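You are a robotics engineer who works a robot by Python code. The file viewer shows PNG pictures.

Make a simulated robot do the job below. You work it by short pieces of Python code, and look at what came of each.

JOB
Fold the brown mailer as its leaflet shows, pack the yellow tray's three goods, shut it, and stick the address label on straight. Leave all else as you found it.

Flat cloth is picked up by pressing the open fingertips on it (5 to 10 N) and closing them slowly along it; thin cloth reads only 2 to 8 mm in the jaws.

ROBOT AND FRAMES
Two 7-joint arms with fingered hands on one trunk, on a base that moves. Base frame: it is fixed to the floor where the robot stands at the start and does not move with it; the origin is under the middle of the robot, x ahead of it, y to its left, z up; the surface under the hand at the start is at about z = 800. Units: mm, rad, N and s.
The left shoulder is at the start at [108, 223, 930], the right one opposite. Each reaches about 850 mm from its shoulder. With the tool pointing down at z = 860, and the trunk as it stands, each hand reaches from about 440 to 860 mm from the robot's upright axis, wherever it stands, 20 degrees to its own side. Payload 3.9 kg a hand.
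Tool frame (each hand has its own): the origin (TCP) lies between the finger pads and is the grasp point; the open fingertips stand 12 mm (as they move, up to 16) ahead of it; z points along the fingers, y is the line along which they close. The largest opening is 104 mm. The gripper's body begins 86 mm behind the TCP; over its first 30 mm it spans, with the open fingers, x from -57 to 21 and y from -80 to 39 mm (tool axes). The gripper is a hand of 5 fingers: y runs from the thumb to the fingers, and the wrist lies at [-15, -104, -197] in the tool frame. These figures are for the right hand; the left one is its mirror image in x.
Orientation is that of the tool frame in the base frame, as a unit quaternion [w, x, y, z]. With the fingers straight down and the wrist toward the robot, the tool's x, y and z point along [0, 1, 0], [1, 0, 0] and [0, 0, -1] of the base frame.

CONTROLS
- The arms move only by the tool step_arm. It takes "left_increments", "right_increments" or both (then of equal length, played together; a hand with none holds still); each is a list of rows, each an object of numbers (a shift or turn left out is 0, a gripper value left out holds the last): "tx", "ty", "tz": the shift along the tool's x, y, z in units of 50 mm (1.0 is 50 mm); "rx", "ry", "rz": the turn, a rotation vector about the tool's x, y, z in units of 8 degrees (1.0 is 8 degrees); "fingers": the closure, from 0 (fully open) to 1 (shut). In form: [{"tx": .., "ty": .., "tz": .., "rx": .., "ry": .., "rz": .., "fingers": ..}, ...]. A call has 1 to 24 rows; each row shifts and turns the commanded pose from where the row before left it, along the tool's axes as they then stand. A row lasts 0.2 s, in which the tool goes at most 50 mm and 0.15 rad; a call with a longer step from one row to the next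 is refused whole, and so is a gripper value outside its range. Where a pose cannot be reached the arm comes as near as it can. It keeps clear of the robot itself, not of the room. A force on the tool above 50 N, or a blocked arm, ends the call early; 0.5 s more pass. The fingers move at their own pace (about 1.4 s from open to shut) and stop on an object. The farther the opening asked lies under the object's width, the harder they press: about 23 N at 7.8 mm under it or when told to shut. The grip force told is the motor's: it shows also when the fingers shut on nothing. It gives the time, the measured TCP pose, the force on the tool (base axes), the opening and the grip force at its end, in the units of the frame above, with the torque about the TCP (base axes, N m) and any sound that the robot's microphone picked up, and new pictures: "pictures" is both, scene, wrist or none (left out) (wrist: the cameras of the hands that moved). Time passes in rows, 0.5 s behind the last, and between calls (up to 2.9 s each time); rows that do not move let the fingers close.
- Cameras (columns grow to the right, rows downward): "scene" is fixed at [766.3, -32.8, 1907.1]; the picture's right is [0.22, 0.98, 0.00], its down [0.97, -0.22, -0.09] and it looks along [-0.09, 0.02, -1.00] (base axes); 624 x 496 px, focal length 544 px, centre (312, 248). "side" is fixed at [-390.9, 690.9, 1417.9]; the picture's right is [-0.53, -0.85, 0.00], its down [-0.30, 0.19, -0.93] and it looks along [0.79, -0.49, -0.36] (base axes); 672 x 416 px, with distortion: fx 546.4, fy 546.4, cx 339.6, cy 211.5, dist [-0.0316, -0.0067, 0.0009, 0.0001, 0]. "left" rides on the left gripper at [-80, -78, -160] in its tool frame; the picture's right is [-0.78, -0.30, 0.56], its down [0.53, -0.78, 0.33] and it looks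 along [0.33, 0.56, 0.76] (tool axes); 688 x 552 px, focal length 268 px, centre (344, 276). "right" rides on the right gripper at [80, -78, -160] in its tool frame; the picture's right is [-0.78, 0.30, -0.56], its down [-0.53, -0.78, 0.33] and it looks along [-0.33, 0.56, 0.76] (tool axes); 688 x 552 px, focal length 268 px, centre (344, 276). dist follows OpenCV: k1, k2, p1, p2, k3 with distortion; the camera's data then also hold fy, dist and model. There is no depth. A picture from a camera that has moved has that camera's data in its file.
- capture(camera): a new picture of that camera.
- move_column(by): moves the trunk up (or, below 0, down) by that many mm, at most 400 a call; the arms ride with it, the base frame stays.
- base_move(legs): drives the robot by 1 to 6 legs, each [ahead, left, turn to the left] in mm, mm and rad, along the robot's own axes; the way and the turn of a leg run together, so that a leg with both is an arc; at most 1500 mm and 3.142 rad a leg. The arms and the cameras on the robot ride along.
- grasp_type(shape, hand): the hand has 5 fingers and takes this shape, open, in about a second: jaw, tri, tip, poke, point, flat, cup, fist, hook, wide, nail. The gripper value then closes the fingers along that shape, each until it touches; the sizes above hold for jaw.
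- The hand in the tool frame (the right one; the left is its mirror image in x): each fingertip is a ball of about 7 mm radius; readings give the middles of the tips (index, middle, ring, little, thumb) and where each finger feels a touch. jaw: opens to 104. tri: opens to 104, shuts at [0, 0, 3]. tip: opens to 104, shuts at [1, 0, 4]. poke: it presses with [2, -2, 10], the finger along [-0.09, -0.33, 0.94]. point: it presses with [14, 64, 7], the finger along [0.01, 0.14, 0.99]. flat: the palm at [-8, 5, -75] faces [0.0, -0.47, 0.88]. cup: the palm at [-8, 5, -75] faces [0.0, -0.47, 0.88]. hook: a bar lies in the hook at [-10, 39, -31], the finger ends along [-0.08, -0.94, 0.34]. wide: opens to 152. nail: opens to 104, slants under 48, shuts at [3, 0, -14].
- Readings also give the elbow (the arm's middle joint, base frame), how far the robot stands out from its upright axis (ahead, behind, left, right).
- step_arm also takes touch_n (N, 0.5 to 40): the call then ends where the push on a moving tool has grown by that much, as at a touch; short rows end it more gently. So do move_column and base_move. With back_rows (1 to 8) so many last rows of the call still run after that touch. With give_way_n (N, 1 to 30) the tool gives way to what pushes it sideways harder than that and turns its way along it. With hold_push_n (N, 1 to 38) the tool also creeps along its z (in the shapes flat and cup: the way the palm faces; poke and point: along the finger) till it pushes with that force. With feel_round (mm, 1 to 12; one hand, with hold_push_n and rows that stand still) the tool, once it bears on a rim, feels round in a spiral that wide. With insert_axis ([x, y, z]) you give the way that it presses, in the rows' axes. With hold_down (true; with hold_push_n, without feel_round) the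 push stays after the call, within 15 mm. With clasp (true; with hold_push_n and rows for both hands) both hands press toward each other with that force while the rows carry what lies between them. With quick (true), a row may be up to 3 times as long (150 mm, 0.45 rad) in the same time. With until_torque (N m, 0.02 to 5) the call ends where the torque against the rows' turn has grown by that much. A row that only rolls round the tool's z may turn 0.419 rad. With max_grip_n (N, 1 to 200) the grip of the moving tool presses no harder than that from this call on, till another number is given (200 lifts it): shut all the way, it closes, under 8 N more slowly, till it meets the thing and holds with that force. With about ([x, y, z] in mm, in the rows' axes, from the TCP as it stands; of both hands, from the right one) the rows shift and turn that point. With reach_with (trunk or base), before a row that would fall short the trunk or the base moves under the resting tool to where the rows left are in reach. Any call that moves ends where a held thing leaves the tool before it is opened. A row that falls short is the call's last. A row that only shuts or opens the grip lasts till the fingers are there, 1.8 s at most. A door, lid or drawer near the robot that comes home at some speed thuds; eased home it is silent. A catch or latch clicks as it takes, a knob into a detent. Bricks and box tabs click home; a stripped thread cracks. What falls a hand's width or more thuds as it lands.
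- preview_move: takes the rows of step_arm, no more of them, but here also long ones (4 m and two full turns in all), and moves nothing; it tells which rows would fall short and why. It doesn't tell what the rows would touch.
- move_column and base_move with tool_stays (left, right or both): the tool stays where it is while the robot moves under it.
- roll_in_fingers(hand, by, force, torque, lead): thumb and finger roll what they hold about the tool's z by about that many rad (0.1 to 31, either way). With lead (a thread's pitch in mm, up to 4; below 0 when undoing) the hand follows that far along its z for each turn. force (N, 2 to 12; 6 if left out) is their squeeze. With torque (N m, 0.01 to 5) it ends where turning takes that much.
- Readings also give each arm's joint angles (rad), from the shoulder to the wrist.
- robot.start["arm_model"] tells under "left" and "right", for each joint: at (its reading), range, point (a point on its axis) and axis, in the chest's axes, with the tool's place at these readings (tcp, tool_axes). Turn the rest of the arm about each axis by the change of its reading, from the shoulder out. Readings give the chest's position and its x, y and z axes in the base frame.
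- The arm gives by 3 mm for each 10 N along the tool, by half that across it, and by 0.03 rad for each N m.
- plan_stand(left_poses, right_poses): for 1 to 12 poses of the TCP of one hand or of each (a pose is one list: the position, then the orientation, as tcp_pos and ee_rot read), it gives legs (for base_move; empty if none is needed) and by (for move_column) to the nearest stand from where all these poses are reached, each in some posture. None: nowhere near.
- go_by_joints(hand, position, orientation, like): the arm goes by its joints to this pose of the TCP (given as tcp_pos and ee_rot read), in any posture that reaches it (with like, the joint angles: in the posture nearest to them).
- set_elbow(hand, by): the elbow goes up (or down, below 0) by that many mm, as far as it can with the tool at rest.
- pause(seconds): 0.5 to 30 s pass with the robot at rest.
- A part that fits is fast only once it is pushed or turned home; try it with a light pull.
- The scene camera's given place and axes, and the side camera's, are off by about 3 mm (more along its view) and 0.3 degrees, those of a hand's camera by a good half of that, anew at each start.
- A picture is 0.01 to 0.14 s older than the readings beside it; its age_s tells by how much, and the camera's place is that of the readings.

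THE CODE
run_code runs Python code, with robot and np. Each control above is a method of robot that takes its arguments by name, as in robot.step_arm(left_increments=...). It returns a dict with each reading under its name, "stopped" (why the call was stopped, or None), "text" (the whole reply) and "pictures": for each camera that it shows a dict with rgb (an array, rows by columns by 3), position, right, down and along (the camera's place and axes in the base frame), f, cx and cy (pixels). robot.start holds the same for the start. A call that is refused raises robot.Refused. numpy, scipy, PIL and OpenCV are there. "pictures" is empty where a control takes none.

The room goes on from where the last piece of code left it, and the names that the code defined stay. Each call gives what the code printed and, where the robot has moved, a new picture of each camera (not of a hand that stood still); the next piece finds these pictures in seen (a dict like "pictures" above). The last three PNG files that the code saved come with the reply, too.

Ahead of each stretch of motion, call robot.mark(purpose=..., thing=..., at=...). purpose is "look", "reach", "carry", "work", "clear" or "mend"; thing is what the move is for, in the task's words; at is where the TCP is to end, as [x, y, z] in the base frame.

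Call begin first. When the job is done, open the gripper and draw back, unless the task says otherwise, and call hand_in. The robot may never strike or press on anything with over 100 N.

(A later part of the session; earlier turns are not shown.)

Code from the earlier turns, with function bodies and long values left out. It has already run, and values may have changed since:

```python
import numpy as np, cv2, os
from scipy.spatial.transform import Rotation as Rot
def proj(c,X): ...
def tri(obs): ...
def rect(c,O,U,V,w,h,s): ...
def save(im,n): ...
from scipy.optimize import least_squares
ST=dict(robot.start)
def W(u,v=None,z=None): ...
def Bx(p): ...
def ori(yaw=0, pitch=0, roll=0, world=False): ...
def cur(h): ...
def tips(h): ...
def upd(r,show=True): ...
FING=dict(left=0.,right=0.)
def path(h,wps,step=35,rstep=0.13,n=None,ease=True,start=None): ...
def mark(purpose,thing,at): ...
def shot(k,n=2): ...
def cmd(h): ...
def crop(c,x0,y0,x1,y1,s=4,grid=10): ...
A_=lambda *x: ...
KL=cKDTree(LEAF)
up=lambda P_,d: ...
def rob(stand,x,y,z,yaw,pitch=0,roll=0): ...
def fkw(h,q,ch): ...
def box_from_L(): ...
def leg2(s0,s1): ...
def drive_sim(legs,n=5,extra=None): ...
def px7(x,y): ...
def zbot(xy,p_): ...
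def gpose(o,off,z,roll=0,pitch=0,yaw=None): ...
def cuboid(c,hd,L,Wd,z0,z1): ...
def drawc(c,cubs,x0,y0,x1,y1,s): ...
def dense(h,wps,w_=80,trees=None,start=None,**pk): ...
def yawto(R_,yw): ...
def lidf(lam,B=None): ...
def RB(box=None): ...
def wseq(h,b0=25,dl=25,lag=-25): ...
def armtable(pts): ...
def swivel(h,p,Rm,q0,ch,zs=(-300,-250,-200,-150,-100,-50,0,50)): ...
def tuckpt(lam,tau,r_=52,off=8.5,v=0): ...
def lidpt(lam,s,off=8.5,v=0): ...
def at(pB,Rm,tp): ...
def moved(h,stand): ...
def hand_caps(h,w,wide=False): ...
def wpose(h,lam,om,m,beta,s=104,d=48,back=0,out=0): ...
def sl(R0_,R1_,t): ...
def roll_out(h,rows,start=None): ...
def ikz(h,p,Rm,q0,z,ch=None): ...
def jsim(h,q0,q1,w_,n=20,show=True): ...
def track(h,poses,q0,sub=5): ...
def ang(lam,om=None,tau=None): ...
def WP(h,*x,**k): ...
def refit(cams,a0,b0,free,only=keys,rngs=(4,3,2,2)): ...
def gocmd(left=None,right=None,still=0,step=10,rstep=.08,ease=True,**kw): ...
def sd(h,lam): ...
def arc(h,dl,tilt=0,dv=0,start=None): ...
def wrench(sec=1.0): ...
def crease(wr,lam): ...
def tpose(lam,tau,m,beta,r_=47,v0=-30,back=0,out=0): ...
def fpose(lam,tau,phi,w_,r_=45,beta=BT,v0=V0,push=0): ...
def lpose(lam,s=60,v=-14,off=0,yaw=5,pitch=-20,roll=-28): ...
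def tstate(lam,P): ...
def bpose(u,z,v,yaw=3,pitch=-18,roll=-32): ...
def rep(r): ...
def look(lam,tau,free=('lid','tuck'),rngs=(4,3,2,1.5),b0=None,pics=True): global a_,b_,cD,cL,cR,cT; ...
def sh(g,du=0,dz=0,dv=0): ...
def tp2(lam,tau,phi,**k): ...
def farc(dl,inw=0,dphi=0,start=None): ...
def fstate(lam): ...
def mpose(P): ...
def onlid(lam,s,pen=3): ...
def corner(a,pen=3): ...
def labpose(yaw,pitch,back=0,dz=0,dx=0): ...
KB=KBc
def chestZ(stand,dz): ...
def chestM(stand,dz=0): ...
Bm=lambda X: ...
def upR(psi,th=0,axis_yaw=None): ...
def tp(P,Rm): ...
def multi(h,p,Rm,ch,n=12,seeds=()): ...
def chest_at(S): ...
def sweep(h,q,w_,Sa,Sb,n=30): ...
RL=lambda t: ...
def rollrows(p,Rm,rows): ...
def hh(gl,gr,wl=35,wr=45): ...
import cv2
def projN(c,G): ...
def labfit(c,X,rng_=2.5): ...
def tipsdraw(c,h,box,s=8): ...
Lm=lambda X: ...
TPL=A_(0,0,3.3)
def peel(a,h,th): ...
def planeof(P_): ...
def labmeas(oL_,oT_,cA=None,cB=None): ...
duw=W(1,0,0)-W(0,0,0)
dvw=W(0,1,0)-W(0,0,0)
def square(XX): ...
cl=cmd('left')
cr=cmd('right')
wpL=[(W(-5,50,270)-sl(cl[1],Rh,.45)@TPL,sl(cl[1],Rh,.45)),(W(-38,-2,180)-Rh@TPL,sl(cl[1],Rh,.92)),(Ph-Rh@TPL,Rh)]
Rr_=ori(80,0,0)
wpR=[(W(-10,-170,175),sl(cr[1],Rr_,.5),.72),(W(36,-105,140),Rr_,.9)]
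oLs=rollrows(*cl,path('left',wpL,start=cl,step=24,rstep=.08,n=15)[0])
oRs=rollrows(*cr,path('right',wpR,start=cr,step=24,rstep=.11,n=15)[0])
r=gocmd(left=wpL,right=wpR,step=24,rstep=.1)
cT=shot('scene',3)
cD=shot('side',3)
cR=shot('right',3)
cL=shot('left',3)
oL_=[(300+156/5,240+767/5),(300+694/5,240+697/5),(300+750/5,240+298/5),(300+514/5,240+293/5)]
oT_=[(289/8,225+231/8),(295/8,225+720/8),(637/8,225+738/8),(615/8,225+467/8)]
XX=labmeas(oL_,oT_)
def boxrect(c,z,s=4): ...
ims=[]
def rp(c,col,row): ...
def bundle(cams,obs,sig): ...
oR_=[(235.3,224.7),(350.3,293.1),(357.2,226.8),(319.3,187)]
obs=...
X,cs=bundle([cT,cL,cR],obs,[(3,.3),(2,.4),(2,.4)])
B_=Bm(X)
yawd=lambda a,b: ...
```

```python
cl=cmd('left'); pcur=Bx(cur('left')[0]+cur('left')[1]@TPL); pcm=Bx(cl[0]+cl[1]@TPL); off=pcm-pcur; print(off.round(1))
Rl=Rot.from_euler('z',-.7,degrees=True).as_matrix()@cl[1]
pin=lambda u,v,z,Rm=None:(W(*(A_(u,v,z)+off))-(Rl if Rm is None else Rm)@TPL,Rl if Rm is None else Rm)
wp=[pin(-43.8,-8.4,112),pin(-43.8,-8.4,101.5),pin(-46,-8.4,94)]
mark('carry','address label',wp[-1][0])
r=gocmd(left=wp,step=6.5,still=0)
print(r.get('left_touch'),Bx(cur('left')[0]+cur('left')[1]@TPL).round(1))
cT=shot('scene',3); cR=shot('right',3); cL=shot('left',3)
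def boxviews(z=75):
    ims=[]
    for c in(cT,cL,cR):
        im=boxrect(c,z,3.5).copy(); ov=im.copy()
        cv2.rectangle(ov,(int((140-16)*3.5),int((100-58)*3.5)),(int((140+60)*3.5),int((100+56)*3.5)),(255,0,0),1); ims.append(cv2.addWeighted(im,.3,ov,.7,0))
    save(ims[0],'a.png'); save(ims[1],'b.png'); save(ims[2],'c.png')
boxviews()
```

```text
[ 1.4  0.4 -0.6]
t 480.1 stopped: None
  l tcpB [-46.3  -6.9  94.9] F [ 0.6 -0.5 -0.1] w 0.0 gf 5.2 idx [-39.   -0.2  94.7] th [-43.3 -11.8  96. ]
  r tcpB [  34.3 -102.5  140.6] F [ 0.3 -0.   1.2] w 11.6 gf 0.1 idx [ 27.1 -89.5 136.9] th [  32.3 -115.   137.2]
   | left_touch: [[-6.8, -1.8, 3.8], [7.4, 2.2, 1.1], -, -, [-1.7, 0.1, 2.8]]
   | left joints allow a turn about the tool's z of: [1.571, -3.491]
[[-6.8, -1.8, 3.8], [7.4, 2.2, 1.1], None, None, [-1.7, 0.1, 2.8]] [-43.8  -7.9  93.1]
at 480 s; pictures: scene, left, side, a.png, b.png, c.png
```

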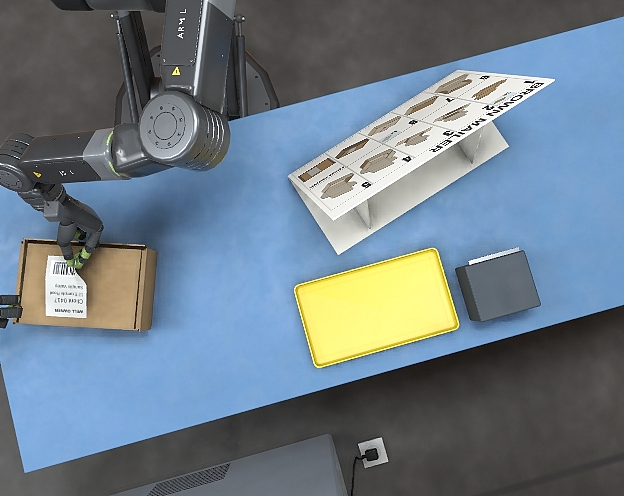

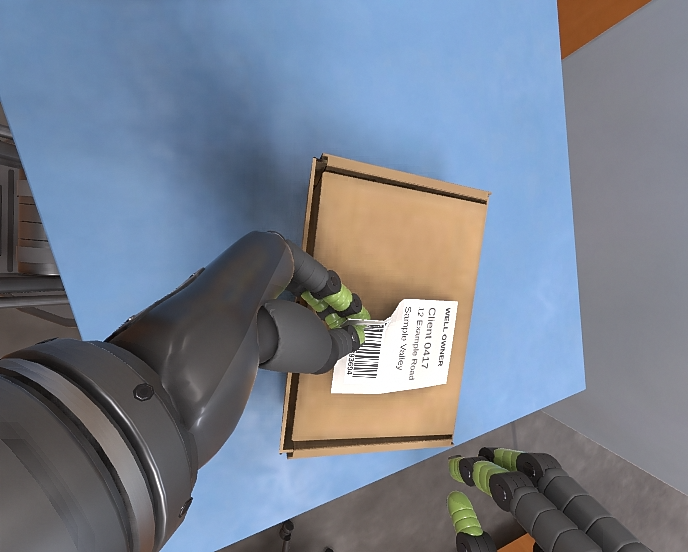

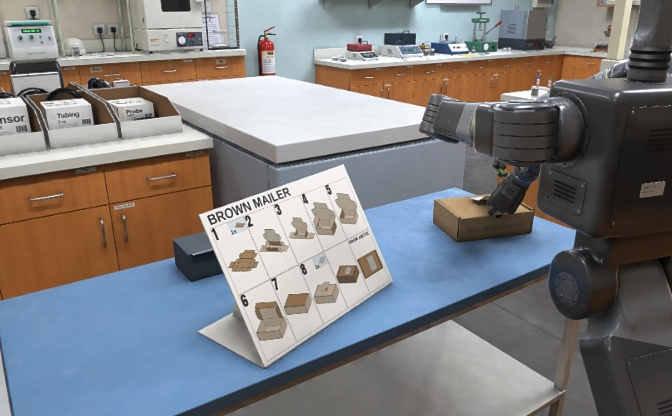

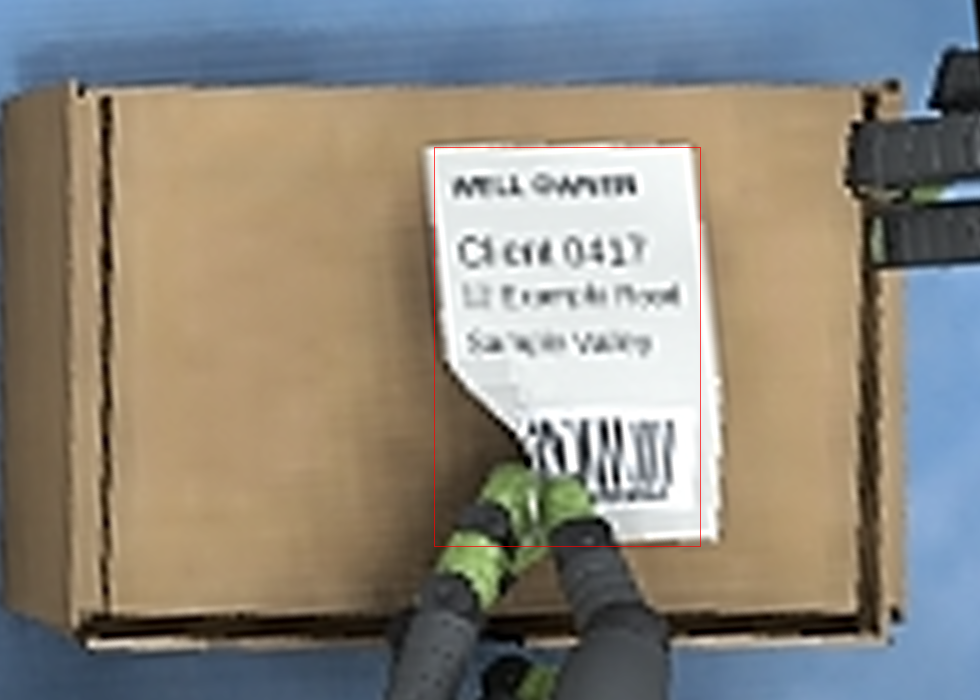

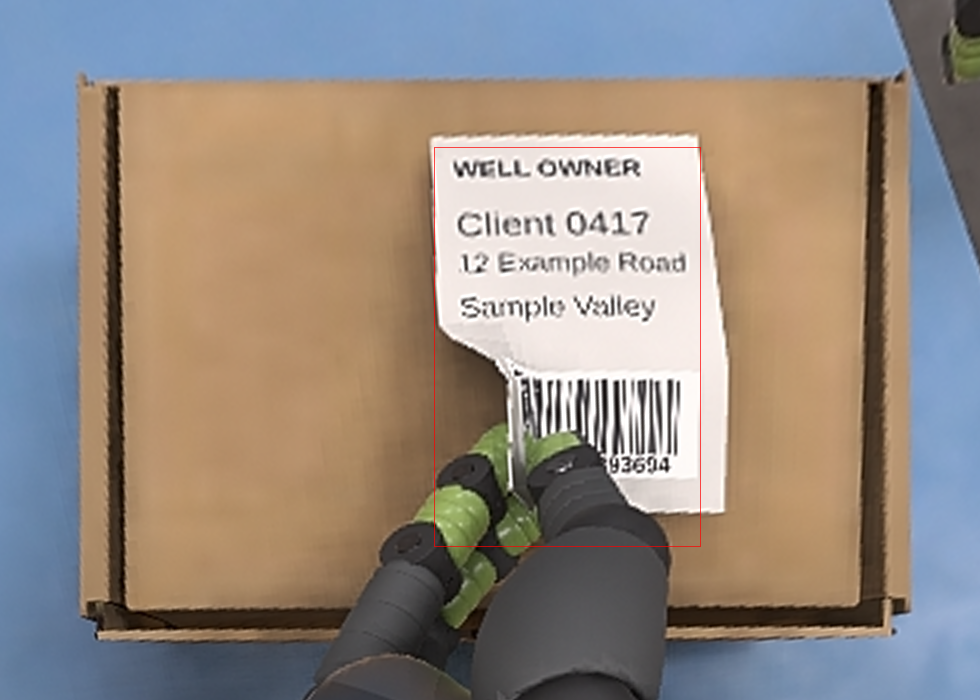

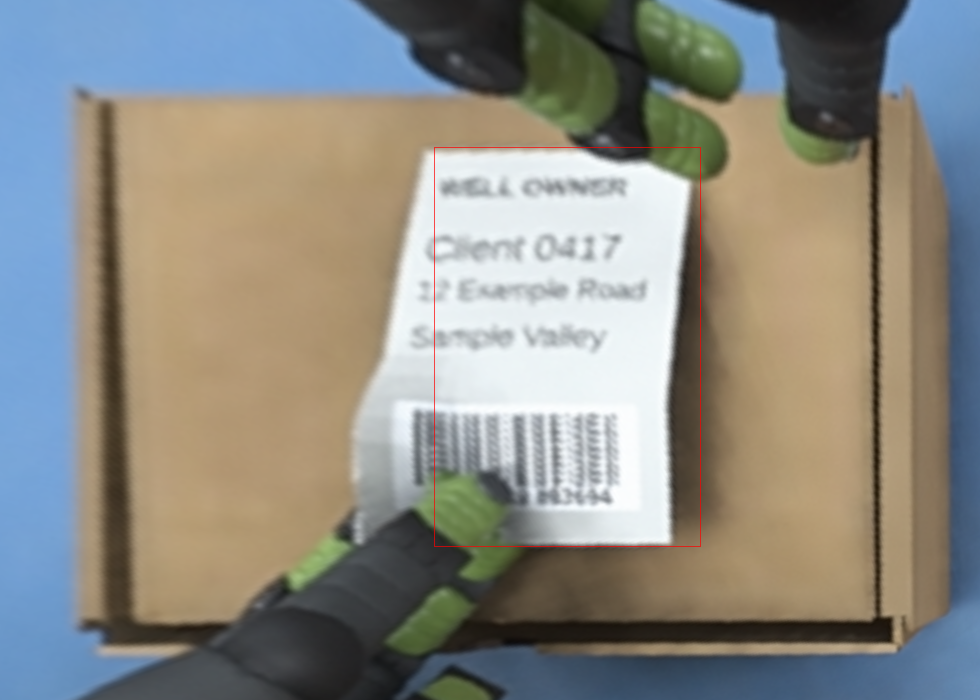

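```python
cr=cmd('right'); Rr_=cr[1]
wp=[(W(41,-45,118),Rr_,.95),(W(42,-22,97),Rr_,.97)]
print([hh(cur('left'),g[:2],0,5) for g in wp+[(W(42,-22,83),Rr_)]])
mark('work','address label',W(42,-22,85))
r=gocmd(right=wp,step=22,max_grip_n=12)
print(Bm(tips('right')).round(1)[[0,1,4]])
r=gocmd(right=[(W(42,-22,79),Rr_)],step=3,still=2,touch_n=8,ease=False); rep(r)
print(Bm(tips('right')).round(1)[[0,1,4]],r.get('right_touch'))
cT=shot('scene',2); cR=shot('right',2); cL=shot('left',2); boxviews()
```

```text
[('th', 'idx', 67), ('idx', 'idx', 63), ('idx', 'idx', 63)]
t 482.0 stopped: None
  l tcpB [-46.6  -7.1  95. ] F [0.7 0.2 0.3] w 0.0 gf 5.3 idx [-39.2  -0.4  94.8] th [-42.8 -12.3  97.7]
  r tcpB [ 40.8 -21.2  95.5] F [ 0.6 -0.   0.4] w 4.1 gf 0.1 idx [ 34.2 -11.5  93.1] th [ 39.3 -25.7  92.7]
   | left_touch: [[-6.6, -0.8, 4.5], [6.6, 2.4, 1.0], -, -, [-1.7, 0.3, 3.5]]
   | right joints allow a turn about the tool's z of: [0.524, -0.349]
[[ 34.2 -11.5  93.1]
 [ 50.6 -15.7  92.3]
 [ 39.3 -25.7  92.7]]
t 483.9 stopped: stopped in row 7 (right hand): the force on the tool changed by as much as was asked; the commanded pose now lies on the row's line, as far along as the tool got
  l tcpB [-46.6  -6.9  95. ] F [-0.7 -0.4 -0.3] w 0.0 gf 6.0 idx [-39.3  -0.2  94.8] th [-42.8 -12.1  97.7]
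  r tcpB [ 43.9 -20.7  87. ] F [-0.2 -0.5  0.7] w 3.1 gf 0.0 idx [ 37.4 -12.2  82.9] th [ 42.  -30.   85.1]
   | left_touch: [[-6.1, -2.4, 4.9], [5.7, 1.4, 0.8], -, -, [-1.9, -1.3, 2.6]]
   | right_touch: [[5.6, 9.5, 12.6], -, -, -, [3.8, -13.4, 11.8]]
   | right joints allow a turn about the tool's z of: [0.524, -0.349]
   | stopped in row 7 (right hand): the force on the tool changed by as much as was asked; the commanded pose now lies on the row's line, as far along as the tool got
[[ 37.4 -12.2  82.9]
 [ 53.7 -14.   83. ]
 [ 42.  -30.   85.1]] [[5.6, 9.5, 12.6], None, None, None, [3.8, -13.4, 11.8]]
at 484 s; pictures: scene, right, side, a.png, b.png, c.png
```

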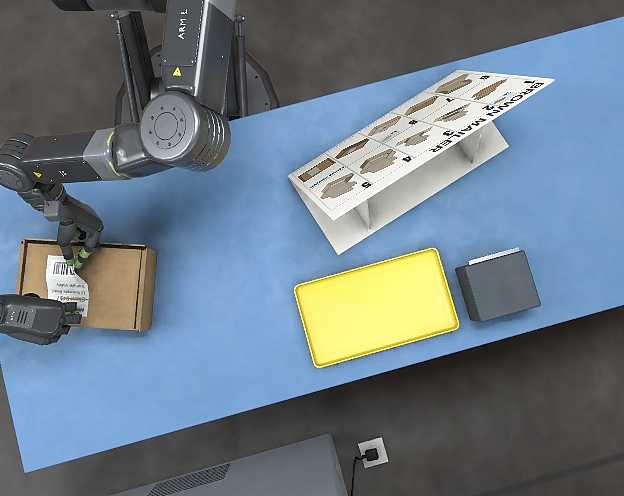

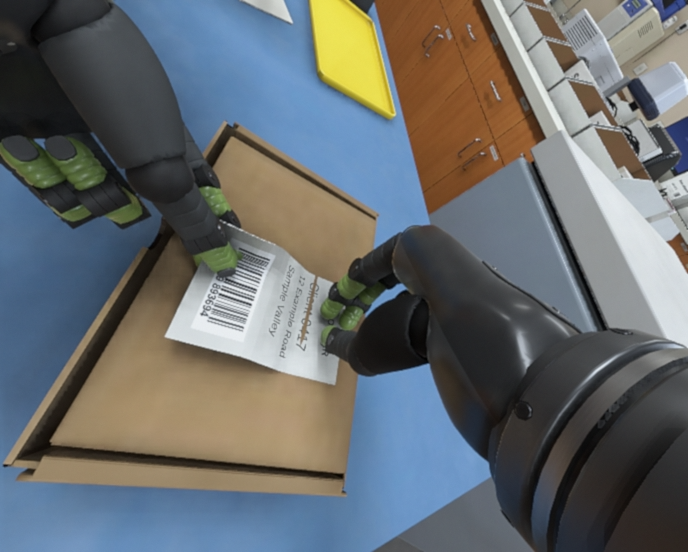

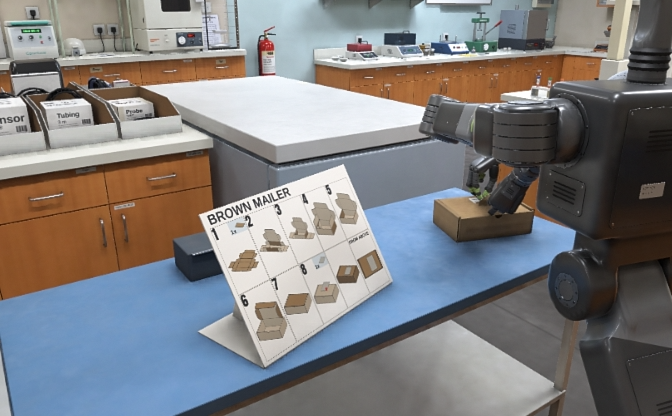

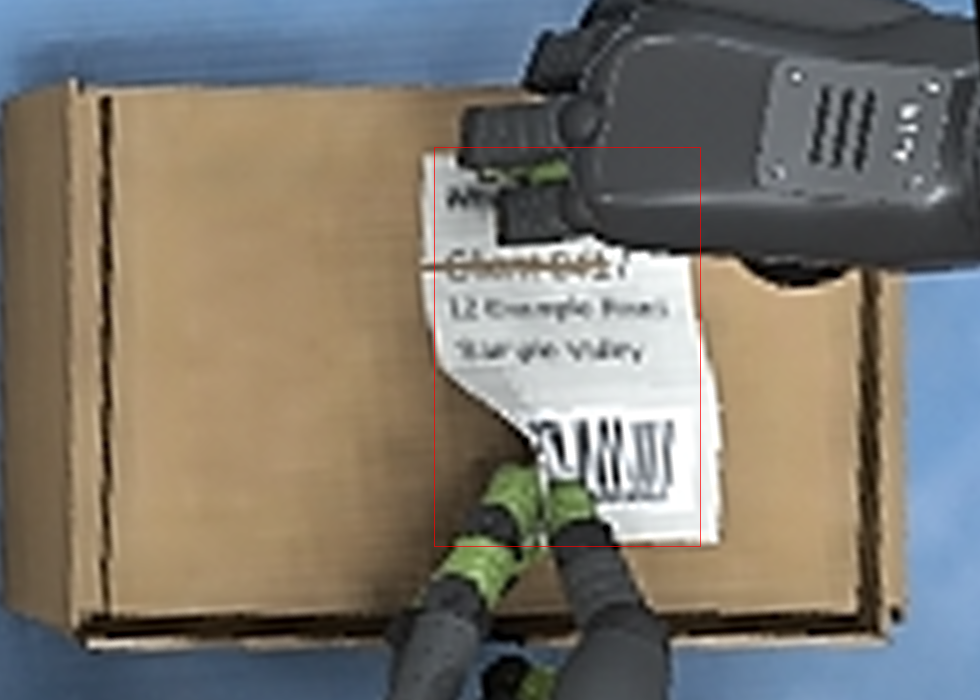

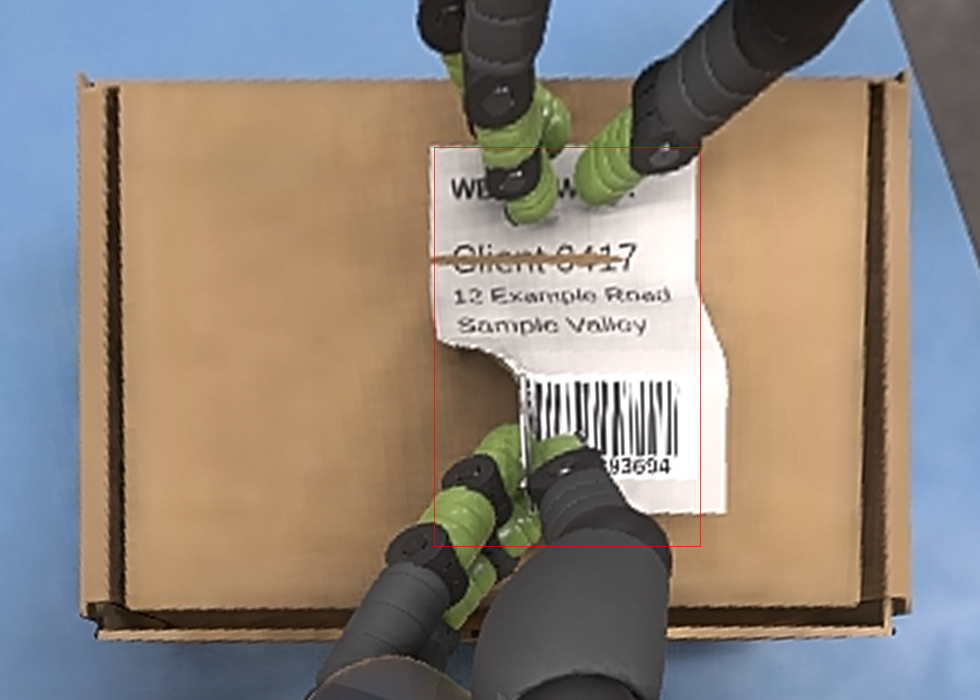

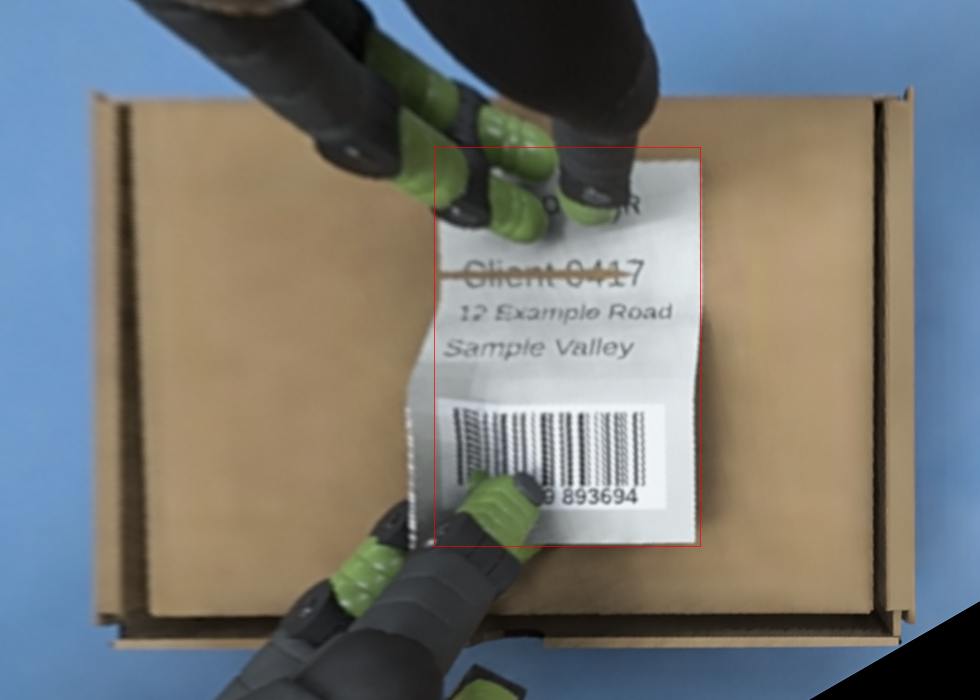

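```python
mark('work','address label',cur('right')[0])
r=upd(robot.step_arm(right_increments=[{'tx':0.}]*4,hold_push_n=8,hold_down=True)); rep(r); print(r.get('right_touch'))
cl=cmd('left'); Rl=cl[1]
wp=[sh(cl,du=-1,dz=2)+(.88,),sh(cl,du=-14,dz=3)+(.85,),sh(cl,du=-34,dz=5)+(.85,),sh(cl,du=-52,dz=28,dv=25)+(.7,),sh(cl,du=-55,dz=70,dv=95)+(.4,)]
dense('left',wp,w_=20,trees=(KL,KB),start=cl,step=12)
print([hh(wp[-1][:2],(W(u,-22,86),Rr_),60,50) for u in(40,0,-38)])
gocmd(left=wp,step=12,preview=True)
```

```text
t 485.1 stopped: None
  l tcpB [-46.7  -6.9  95. ] F [-0.   0.7 -0.4] w 0.0 gf 5.3 idx [-39.4  -0.2  94.8] th [-42.9 -12.1  97.7]
  r tcpB [ 44.2 -20.7  86.8] F [-1.6 -1.2  7.2] w 3.0 gf 0.0 idx [ 36.3 -11.4  83.1] th [ 42.3 -30.   84.9]
   | left_mean force: [0.64, -0.14, -0.08]
   | left_touch: [[-7.2, -2.3, 5.0], [5.3, 1.4, 0.7], -, -, [-2.8, -1.0, 2.9]]
   | right_mean force: [-0.88, -0.2, 6.17]
   | right_still pressing with: 8
   | right_touch: [[5.6, 10.2, 12.3], [-12.0, 5.6, 11.6], -, -, [4.2, -13.6, 12.3]]
   | right joints allow a turn about the tool's z of: [0.524, -0.349]
left F [ 0.7  0.  -0.1] M [-0.02 -0.03 -0.01]
right F [-0.8 -0.4  6.2] M [-0.07  0.03  0.01]
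[[5.6, 10.2, 12.3], [-12.0, 5.6, 11.6], None, None, [4.2, -13.6, 12.3]]
rows 15 err 0.0
  tree 0 hand ('palm', 277) [ 579. -334.  966.] arm 187 [ 567. -364.  949.]
  tree 1 hand ('mid', -2) [ 605. -440.  897.] arm 179 [ 605. -440.  897.]
[('th', 'palm', 118), ('th', 'palm', 84), ('th', 'palm', 56)]
15 every row is in reach
at 485 s; pictures: scene, side
```

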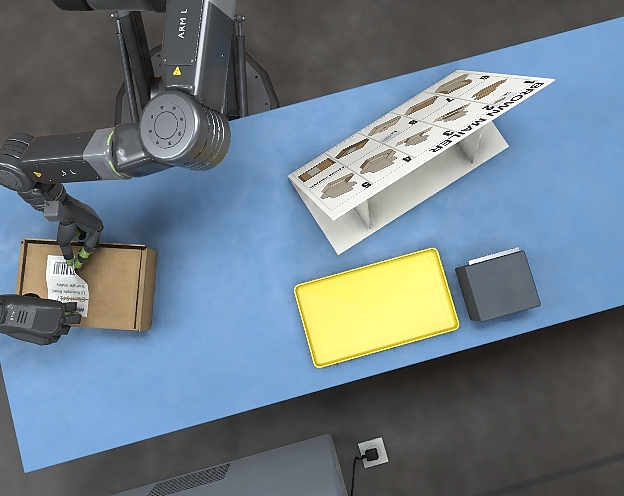

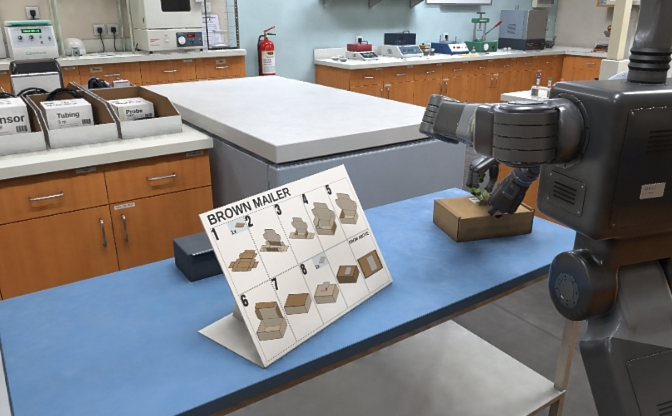

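```python
mark('clear','address label',sh(cl,du=-55,dz=70,dv=95)[0])
r=upd(robot.step_arm(left_increments=[{'fingers':.89}])) ; FING['left']=.89
wp=[sh(cl,du=-4,dz=3)+(.86,),sh(cl,du=-16,dz=4)+(.85,),sh(cl,du=-34,dz=6)+(.85,)]
r=gocmd(left=wp,step=8); print(r.get('left_touch'),r.get('right_touch'))
cT=shot('scene',2); cR=shot('right',2); cL=shot('left',2); boxviews()
```

```text
t 486.7 stopped: None
  l tcpB [-47.3  -8.5  96.9] F [ 0.8 -1.5  2.9] w 14.1 gf 0.1 idx [-44.    7.5  86.9] th [-41.8 -19.  104.5]
  r tcpB [ 44.4 -20.6  87. ] F [-1.3 -0.8  8.2] w 2.5 gf 0.1 idx [ 37.7 -10.4  83.3] th [ 40.9 -29.   84.4]
   | left_mean force: [0.63, -0.87, 1.69]
   | left_touch: [-, [11.0, 32.2, -2.0], -, -, -]
   | right_mean force: [-1.15, -0.12, 7.83]
   | right_still pressing with: 8
   | right_touch: [-, [-10.2, 7.1, 12.0], -, -, [3.1, -11.9, 12.4]]
   | left joints allow a turn about the tool's z of: [1.571, -3.491]
t 488.5 stopped: None
  l tcpB [-81.4  -7.7 101.2] F [-0.2 -0.9  0.5] w 15.5 gf 0.0 idx [-76.4   7.7  93. ] th [-75.8 -19.9 110.8]
  r tcpB [ 44.1 -19.2  87.5] F [-1.1  0.3  9.3] w 2.4 gf 0.1 idx [ 37.  -11.1  84.5] th [ 43.4 -23.4  85.7]
   | right_still pressing with: 8
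   | right_touch: [[4.6, 8.0, 11.4], [-10.7, 4.4, 10.3], -, -, [4.6, -8.8, 10.1]]
   | left joints allow a turn about the tool's z of: [1.745, -3.491]
None [[4.6, 8.0, 11.4], [-10.7, 4.4, 10.3], None, None, [4.6, -8.8, 10.1]]
at 489 s; pictures: scene, left, side, a.png, b.png, c.png
```

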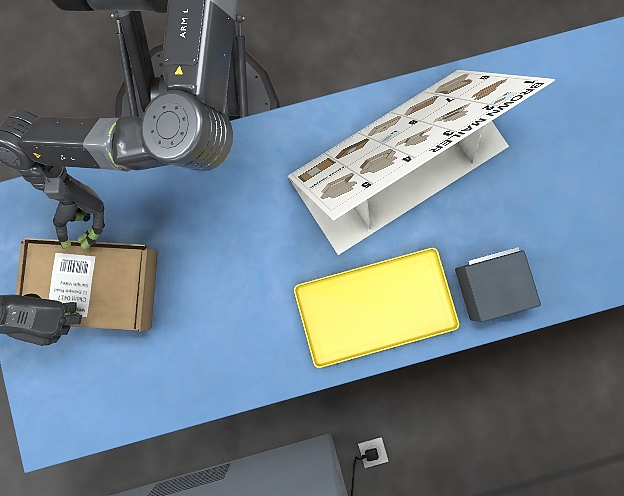

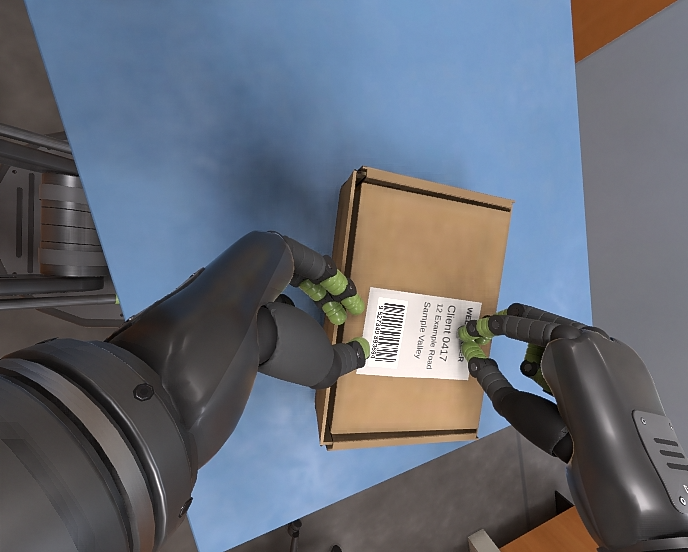

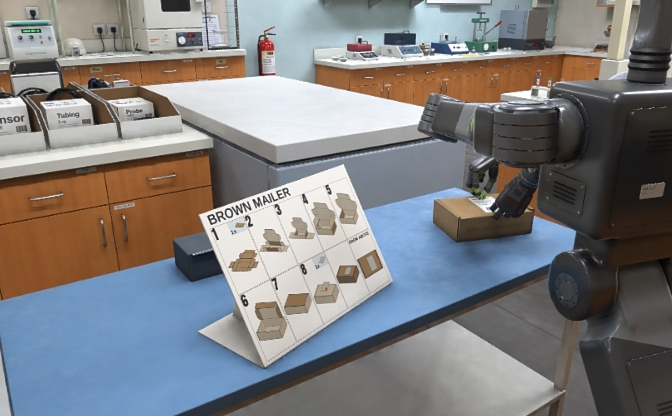

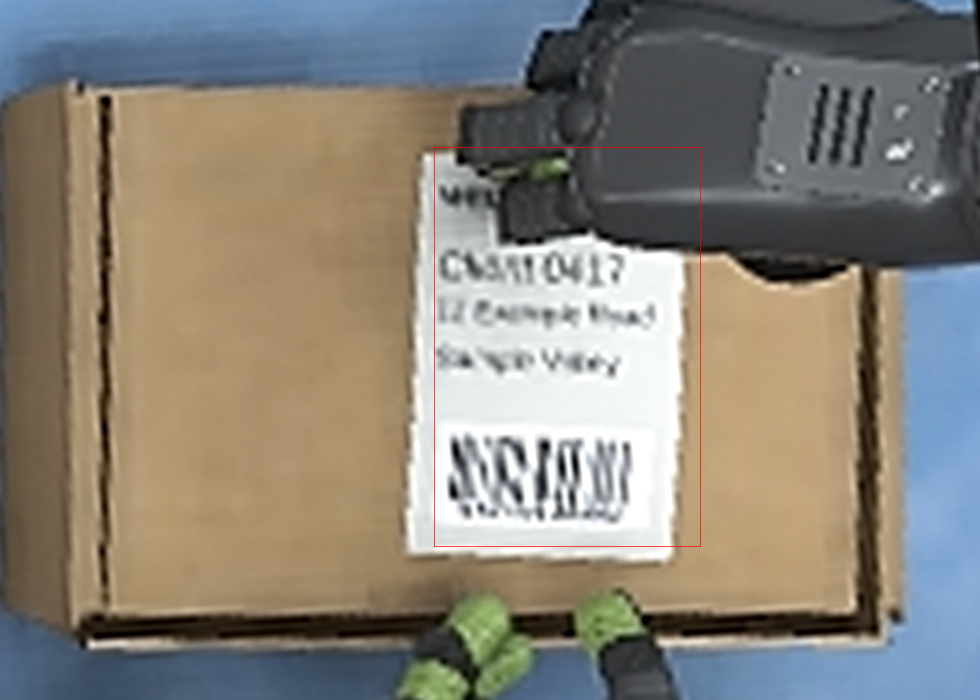

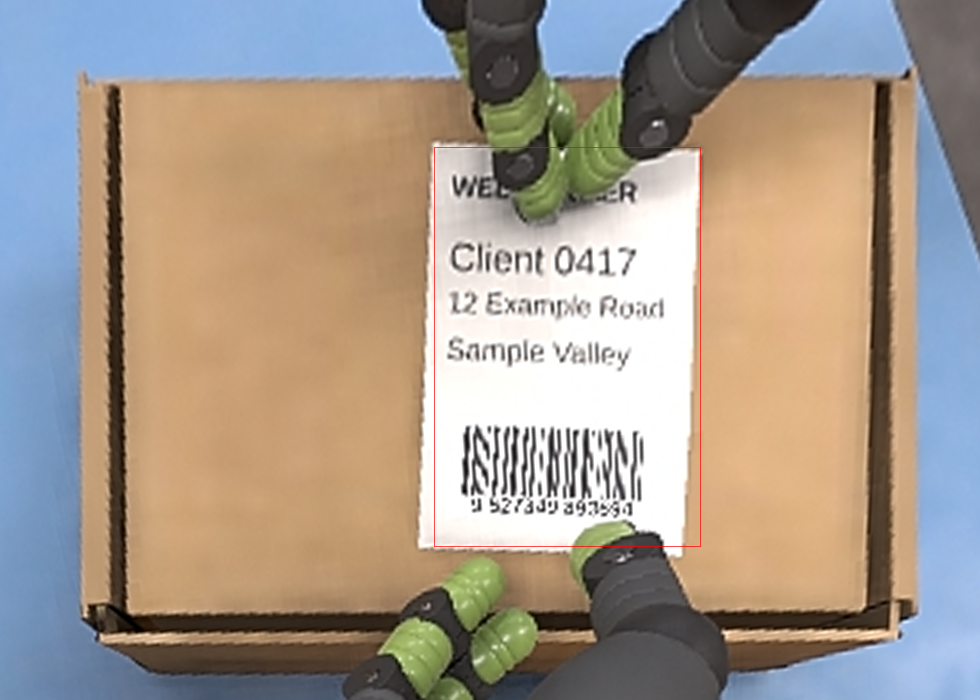

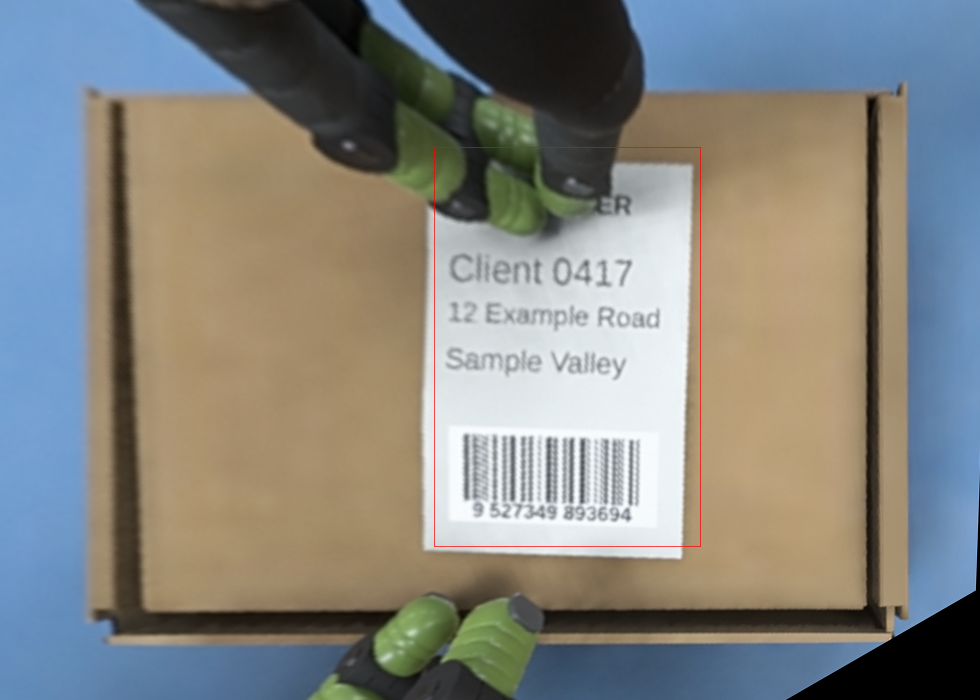

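```python
def labangle(c,show=False,z=74.5):
    im=boxrect(c,z,4).astype(float); g=im[...,2]; out={}
    from scipy.ndimage import map_coordinates, gaussian_filter
    g=gaussian_filter(g,1)
    def edge(p0,p1,n,rng_=22,pol=1,img=g):
        P_=[]
        for t in np.linspace(0,1,30):
            p=np.array(p0)+(np.array(p1)-p0)*t; q=A_((140-p[1])*4,(100-p[0])*4,0)[:2]; nn=A_(-n[1],-n[0],0)[:2]; o=np.arange(-rng_,rng_,.25)
            pr=map_coordinates(img,[q[1]+o*nn[1]-.5,q[0]+o*nn[0]-.5],order=1); d=-pol*np.gradient(pr); k=d.argmax()
            if d[k]>.6: P_.append(p+np.array(n)*o[k]/4)
        P_=np.array(P_)
        if len(P_)<8: return np.nan,np.nan
        ax=0 if abs(n[1])>.5 else 1
        for _ in range(4):
            k=np.polyfit(P_[:,ax],P_[:,1-ax],1); e=np.abs(np.polyval(k,P_[:,ax])-P_[:,1-ax]); P_=P_[e<=max(.25,np.percentile(e,80))]
        return round(float(np.degrees(np.arctan(k[0]))*(1 if ax==0 else -1)),2),round(float(np.polyval(k,0 if ax==0 else -21)),1)
    out['L']=edge((-50,19),(50,19),(0,1)); out['R']=edge((-50,-57),(50,-57),(0,-1)); out['F']=edge((-58,-50),(-58,12),(-1,0)); out['B']=edge((57,-50),(57,12),(1,0))
    rr=gaussian_filter(im[...,0],1)
    out['lidL']=edge((-65,105),(65,105),(0,1),14,1,rr); out['lidR']=edge((-65,-108),(65,-108),(0,-1),14,1,rr); out['lidF']=edge((-73,-95),(-73,95),(-1,0),12,1,rr); out['lidB']=edge((75,-95),(75,95),(1,0),16,1,gaussian_filter(im[...,0]-im[...,2],1))
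    return out
for c in(cT,cL,cR): print(labangle(c))
clx=cl
wpL=[sh(clx,du=-52,dz=28,dv=25)+(.7,),sh(clx,du=-55,dz=70,dv=95)+(.4,)]
pr_=cur('right')[0]; wpR=[(pr_+[0,0,7],Rr_),(W(25,-21,100),Rr_),(W(3,-21,99),Rr_)]
mark('clear','address label',wpL[-1][0])
r=gocmd(left=wpL,right=wpR,step=22)
cT=shot('scene',3); cR=shot('right',3); cL=shot('left',3); boxviews()
for c in(cT,cL,cR): print(labangle(c))
```

```text
{'L': (-2.49, 21.3), 'R': (-1.99, -54.7), 'F': (-1.89, -59.2), 'B': (3.15, 54.4), 'lidL': (-0.03, 108.4), 'lidR': (0.09, -105.3), 'lidF': (0.29, -75.3), 'lidB': (0.26, 75.6)}
{'L': (-1.83, 18.4), 'R': (-2.34, -57.9), 'F': (2.08, -56.0), 'B': (-4.18, 57.3), 'lidL': (0.89, 104.9), 'lidR': (-0.93, -109.0), 'lidF': (0.24, -74.7), 'lidB': (0.46, 78.5)}
{'L': (-1.06, 18.6), 'R': (-1.67, -56.3), 'F': (-1.8, -58.6), 'B': (-0.05, 53.6), 'lidL': (1.88, 102.7), 'lidR': (-0.08, -107.7), 'lidF': (0.27, -74.3), 'lidB': (0.23, 74.0)}
t 490.6 stopped: None
  l tcpB [-103.6   88.9  166.6] F [ 0.  -0.1  0.2] w 61.9 gf 0.0 idx [-102.9  120.1  142.8] th [-93.3  61.4 192.1]
  r tcpB [  3.5 -22.2  98.3] F [ 0.1 -1.1  0. ] w 1.4 gf 0.1 idx [ -2.5 -11.8  93.2] th [  1.5 -31.9  94.8]
   | left joints allow a turn about the tool's z of: [1.745, -3.84]
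   | right joints allow a turn about the tool's z of: [0.349, -0.873]
{'L': (-2.47, 21.5), 'R': (-4.29, -55.4), 'F': (-2.15, -59.3), 'B': (-1.55, 54.6), 'lidL': (-0.03, 108.4), 'lidR': (-1.98, -107.0), 'lidF': (0.2, -75.4), 'lidB': (0.22, 75.6)}
{'L': (-2.68, 18.3), 'R': (-3.12, -57.7), 'F': (3.22, -57.8), 'B': (-9.73, 57.6), 'lidL': (-0.03, 105.4), 'lidR': (-1.17, -109.5), 'lidF': (0.22, -72.8), 'lidB': (-0.67, 77.8)}
{'L': (-0.94, 17.2), 'R': (-1.64, -57.8), 'F': (-1.99, -60.2), 'B': (nan, nan), 'lidL': (1.2, 102.1), 'lidR': (-0.15, -109.1), 'lidF': (0.0, -75.9), 'lidB': (-0.34, 73.9)}
at 491 s; pictures: scene, right, left, side, a.png, b.png, c.png
```

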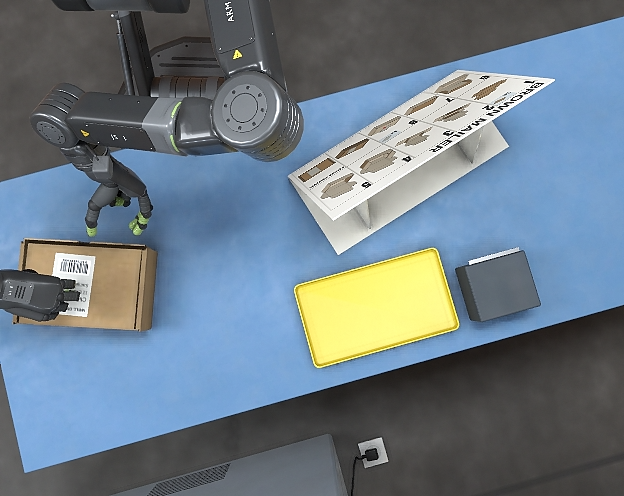

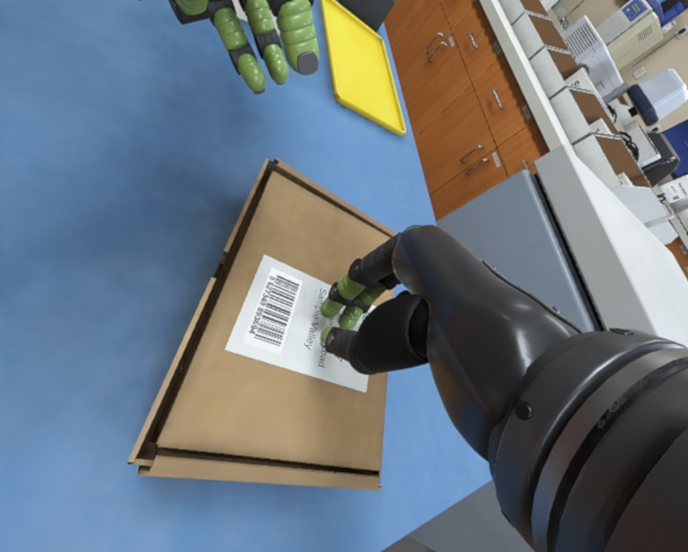

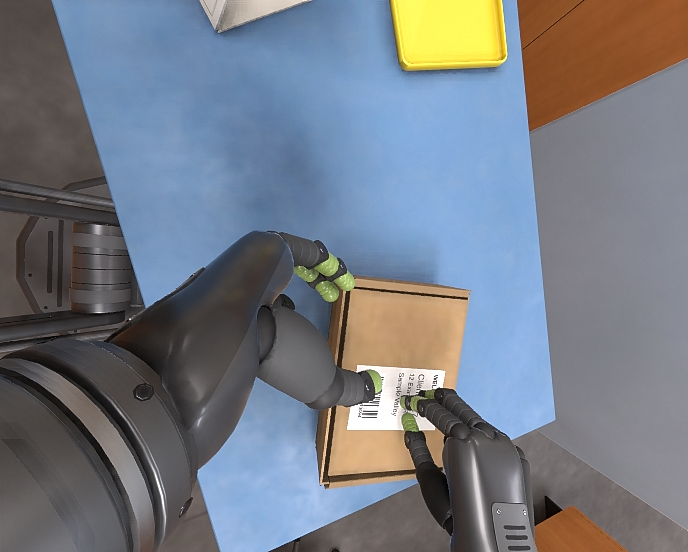

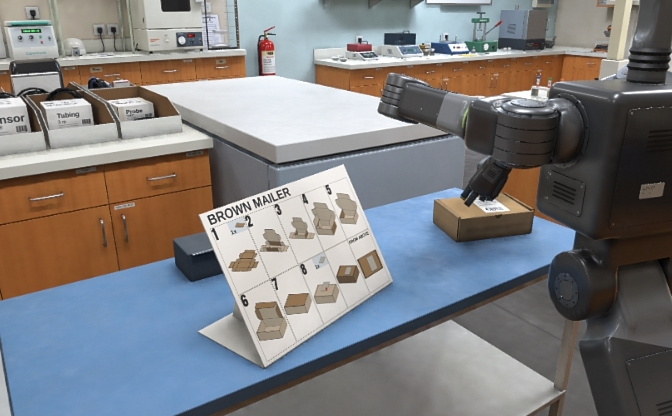

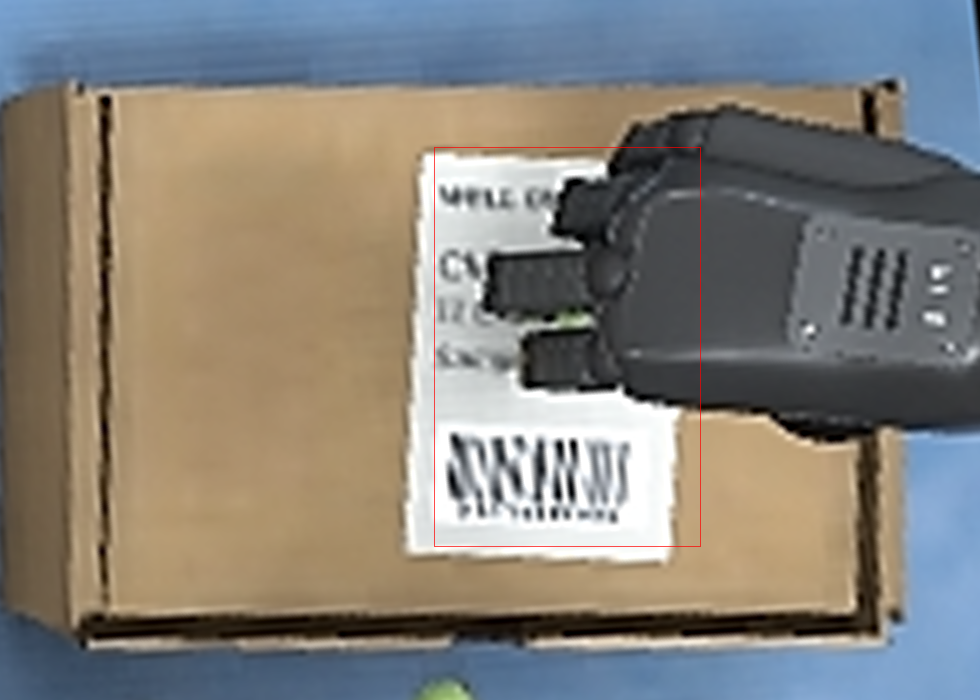

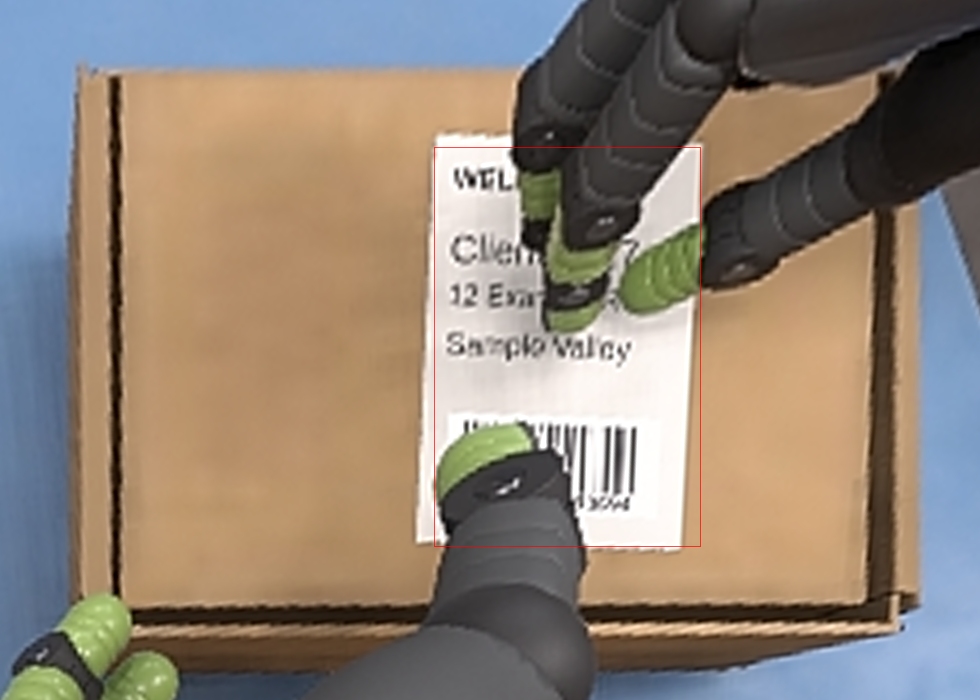

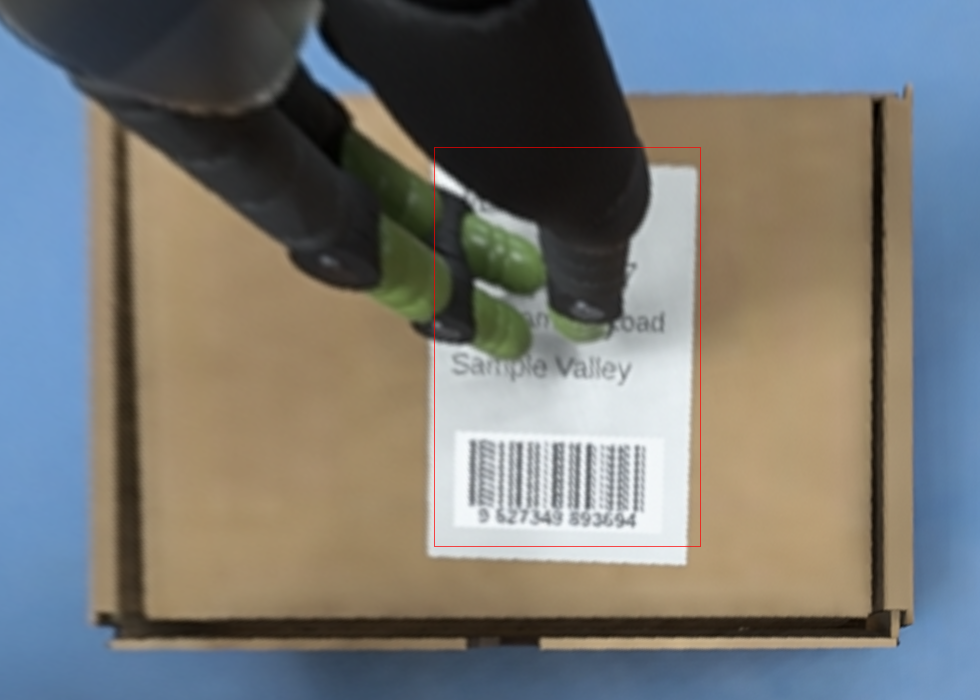

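```python
def smooth(u,first=False,v=-20.5,F=9):
    if first: wp=[(W(u,v,88.5),Rr_,.96)]
    else:
        p=cur('right')[0]; wp=[(p+[0,0,9],Rr_,.6),((p+W(u,v,99))/2+[0,0,7],Rr_,.85),(W(u,v,96),Rr_,.96),(W(u,v,88.5),Rr_,.96)]
    mark('work','address label',W(u,v,86))
    r=gocmd(right=wp,step=10)
    r=upd(robot.step_arm(right_increments=[{'tx':0.}]*3+[{'fingers':f,'tx':0.001} for f in(.88,.79,.7,.61,.54)]+[{'tx':0.}]*3,hold_push_n=F)); FING['right']=.54
    rep(r); print(Bm(tips('right')).round(1)[[0,1,4]].tolist(),r.get('right_touch'))
smooth(-1,True)
cT=shot('scene',3); cR=shot('right',3); cL=shot('left',3); boxviews()
for c in(cT,cR): print(labangle(c))
```

```text
t 492.4 stopped: None
  l tcpB [-103.7   88.9  166.4] F [-0.1  0.5  0.3] w 61.9 gf 0.1 idx [-103.   120.1  142.6] th [-93.4  61.3 191.9]
  r tcpB [ -1.1 -20.5  90.7] F [0.1 0.2 0.2] w 1.7 gf 0.0 idx [ -7.1 -10.1  85.6] th [ -3.1 -30.2  87.2]
   | right joints allow a turn about the tool's z of: [0.349, -0.873]
t 495.6 stopped: None
  l tcpB [-104.    89.   166.5] F [-0.3  0.3  0.3] w 61.9 gf 0.0 idx [-103.3  120.2  142.7] th [-93.6  61.5 192. ]
  r tcpB [ -0.3 -20.3  85.7] F [-0.5 -1.3 10.7] w 46.7 gf 6.0 idx [-4.  11.7 82.3] th [ -5.3 -49.5  82.3]
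   | left_mean force: [0.08, -0.04, -0.09]
   | right_mean force: [-1.48, -2.61, 9.35]
   | right_touch: [-, [-12.6, 31.6, 12.1], -, -, [4.1, -32.4, 12.0]]
   | right joints allow a turn about the tool's z of: [0.349, -0.873]
left F [ 0.1 -0.  -0.1] M [ 0.    0.02 -0.01]
right F [-0.7 -2.9  9.4] M [-0.05 -0.04 -0.01]
[[-4.0, 11.7, 82.3], [13.9, 10.1, 81.7], [-5.3, -49.5, 82.3]] [None, [-12.6, 31.6, 12.1], None, None, [4.1, -32.4, 12.0]]
{'L': (-2.44, 21.6), 'R': (-3.31, -54.6), 'F': (-2.08, -59.2), 'B': (-0.99, 54.9), 'lidL': (0.0, 108.4), 'lidR': (-0.81, -105.9), 'lidF': (0.23, -75.3), 'lidB': (0.38, 75.5)}
{'L': (-0.68, 19.1), 'R': (-1.46, -56.0), 'F': (-1.89, -61.3), 'B': (nan, nan), 'lidL': (2.29, 103.7), 'lidR': (-0.14, -107.5), 'lidF': (nan, nan), 'lidB': (0.19, 72.9)}
at 496 s; pictures: scene, right, side, a.png, b.png, c.png
```

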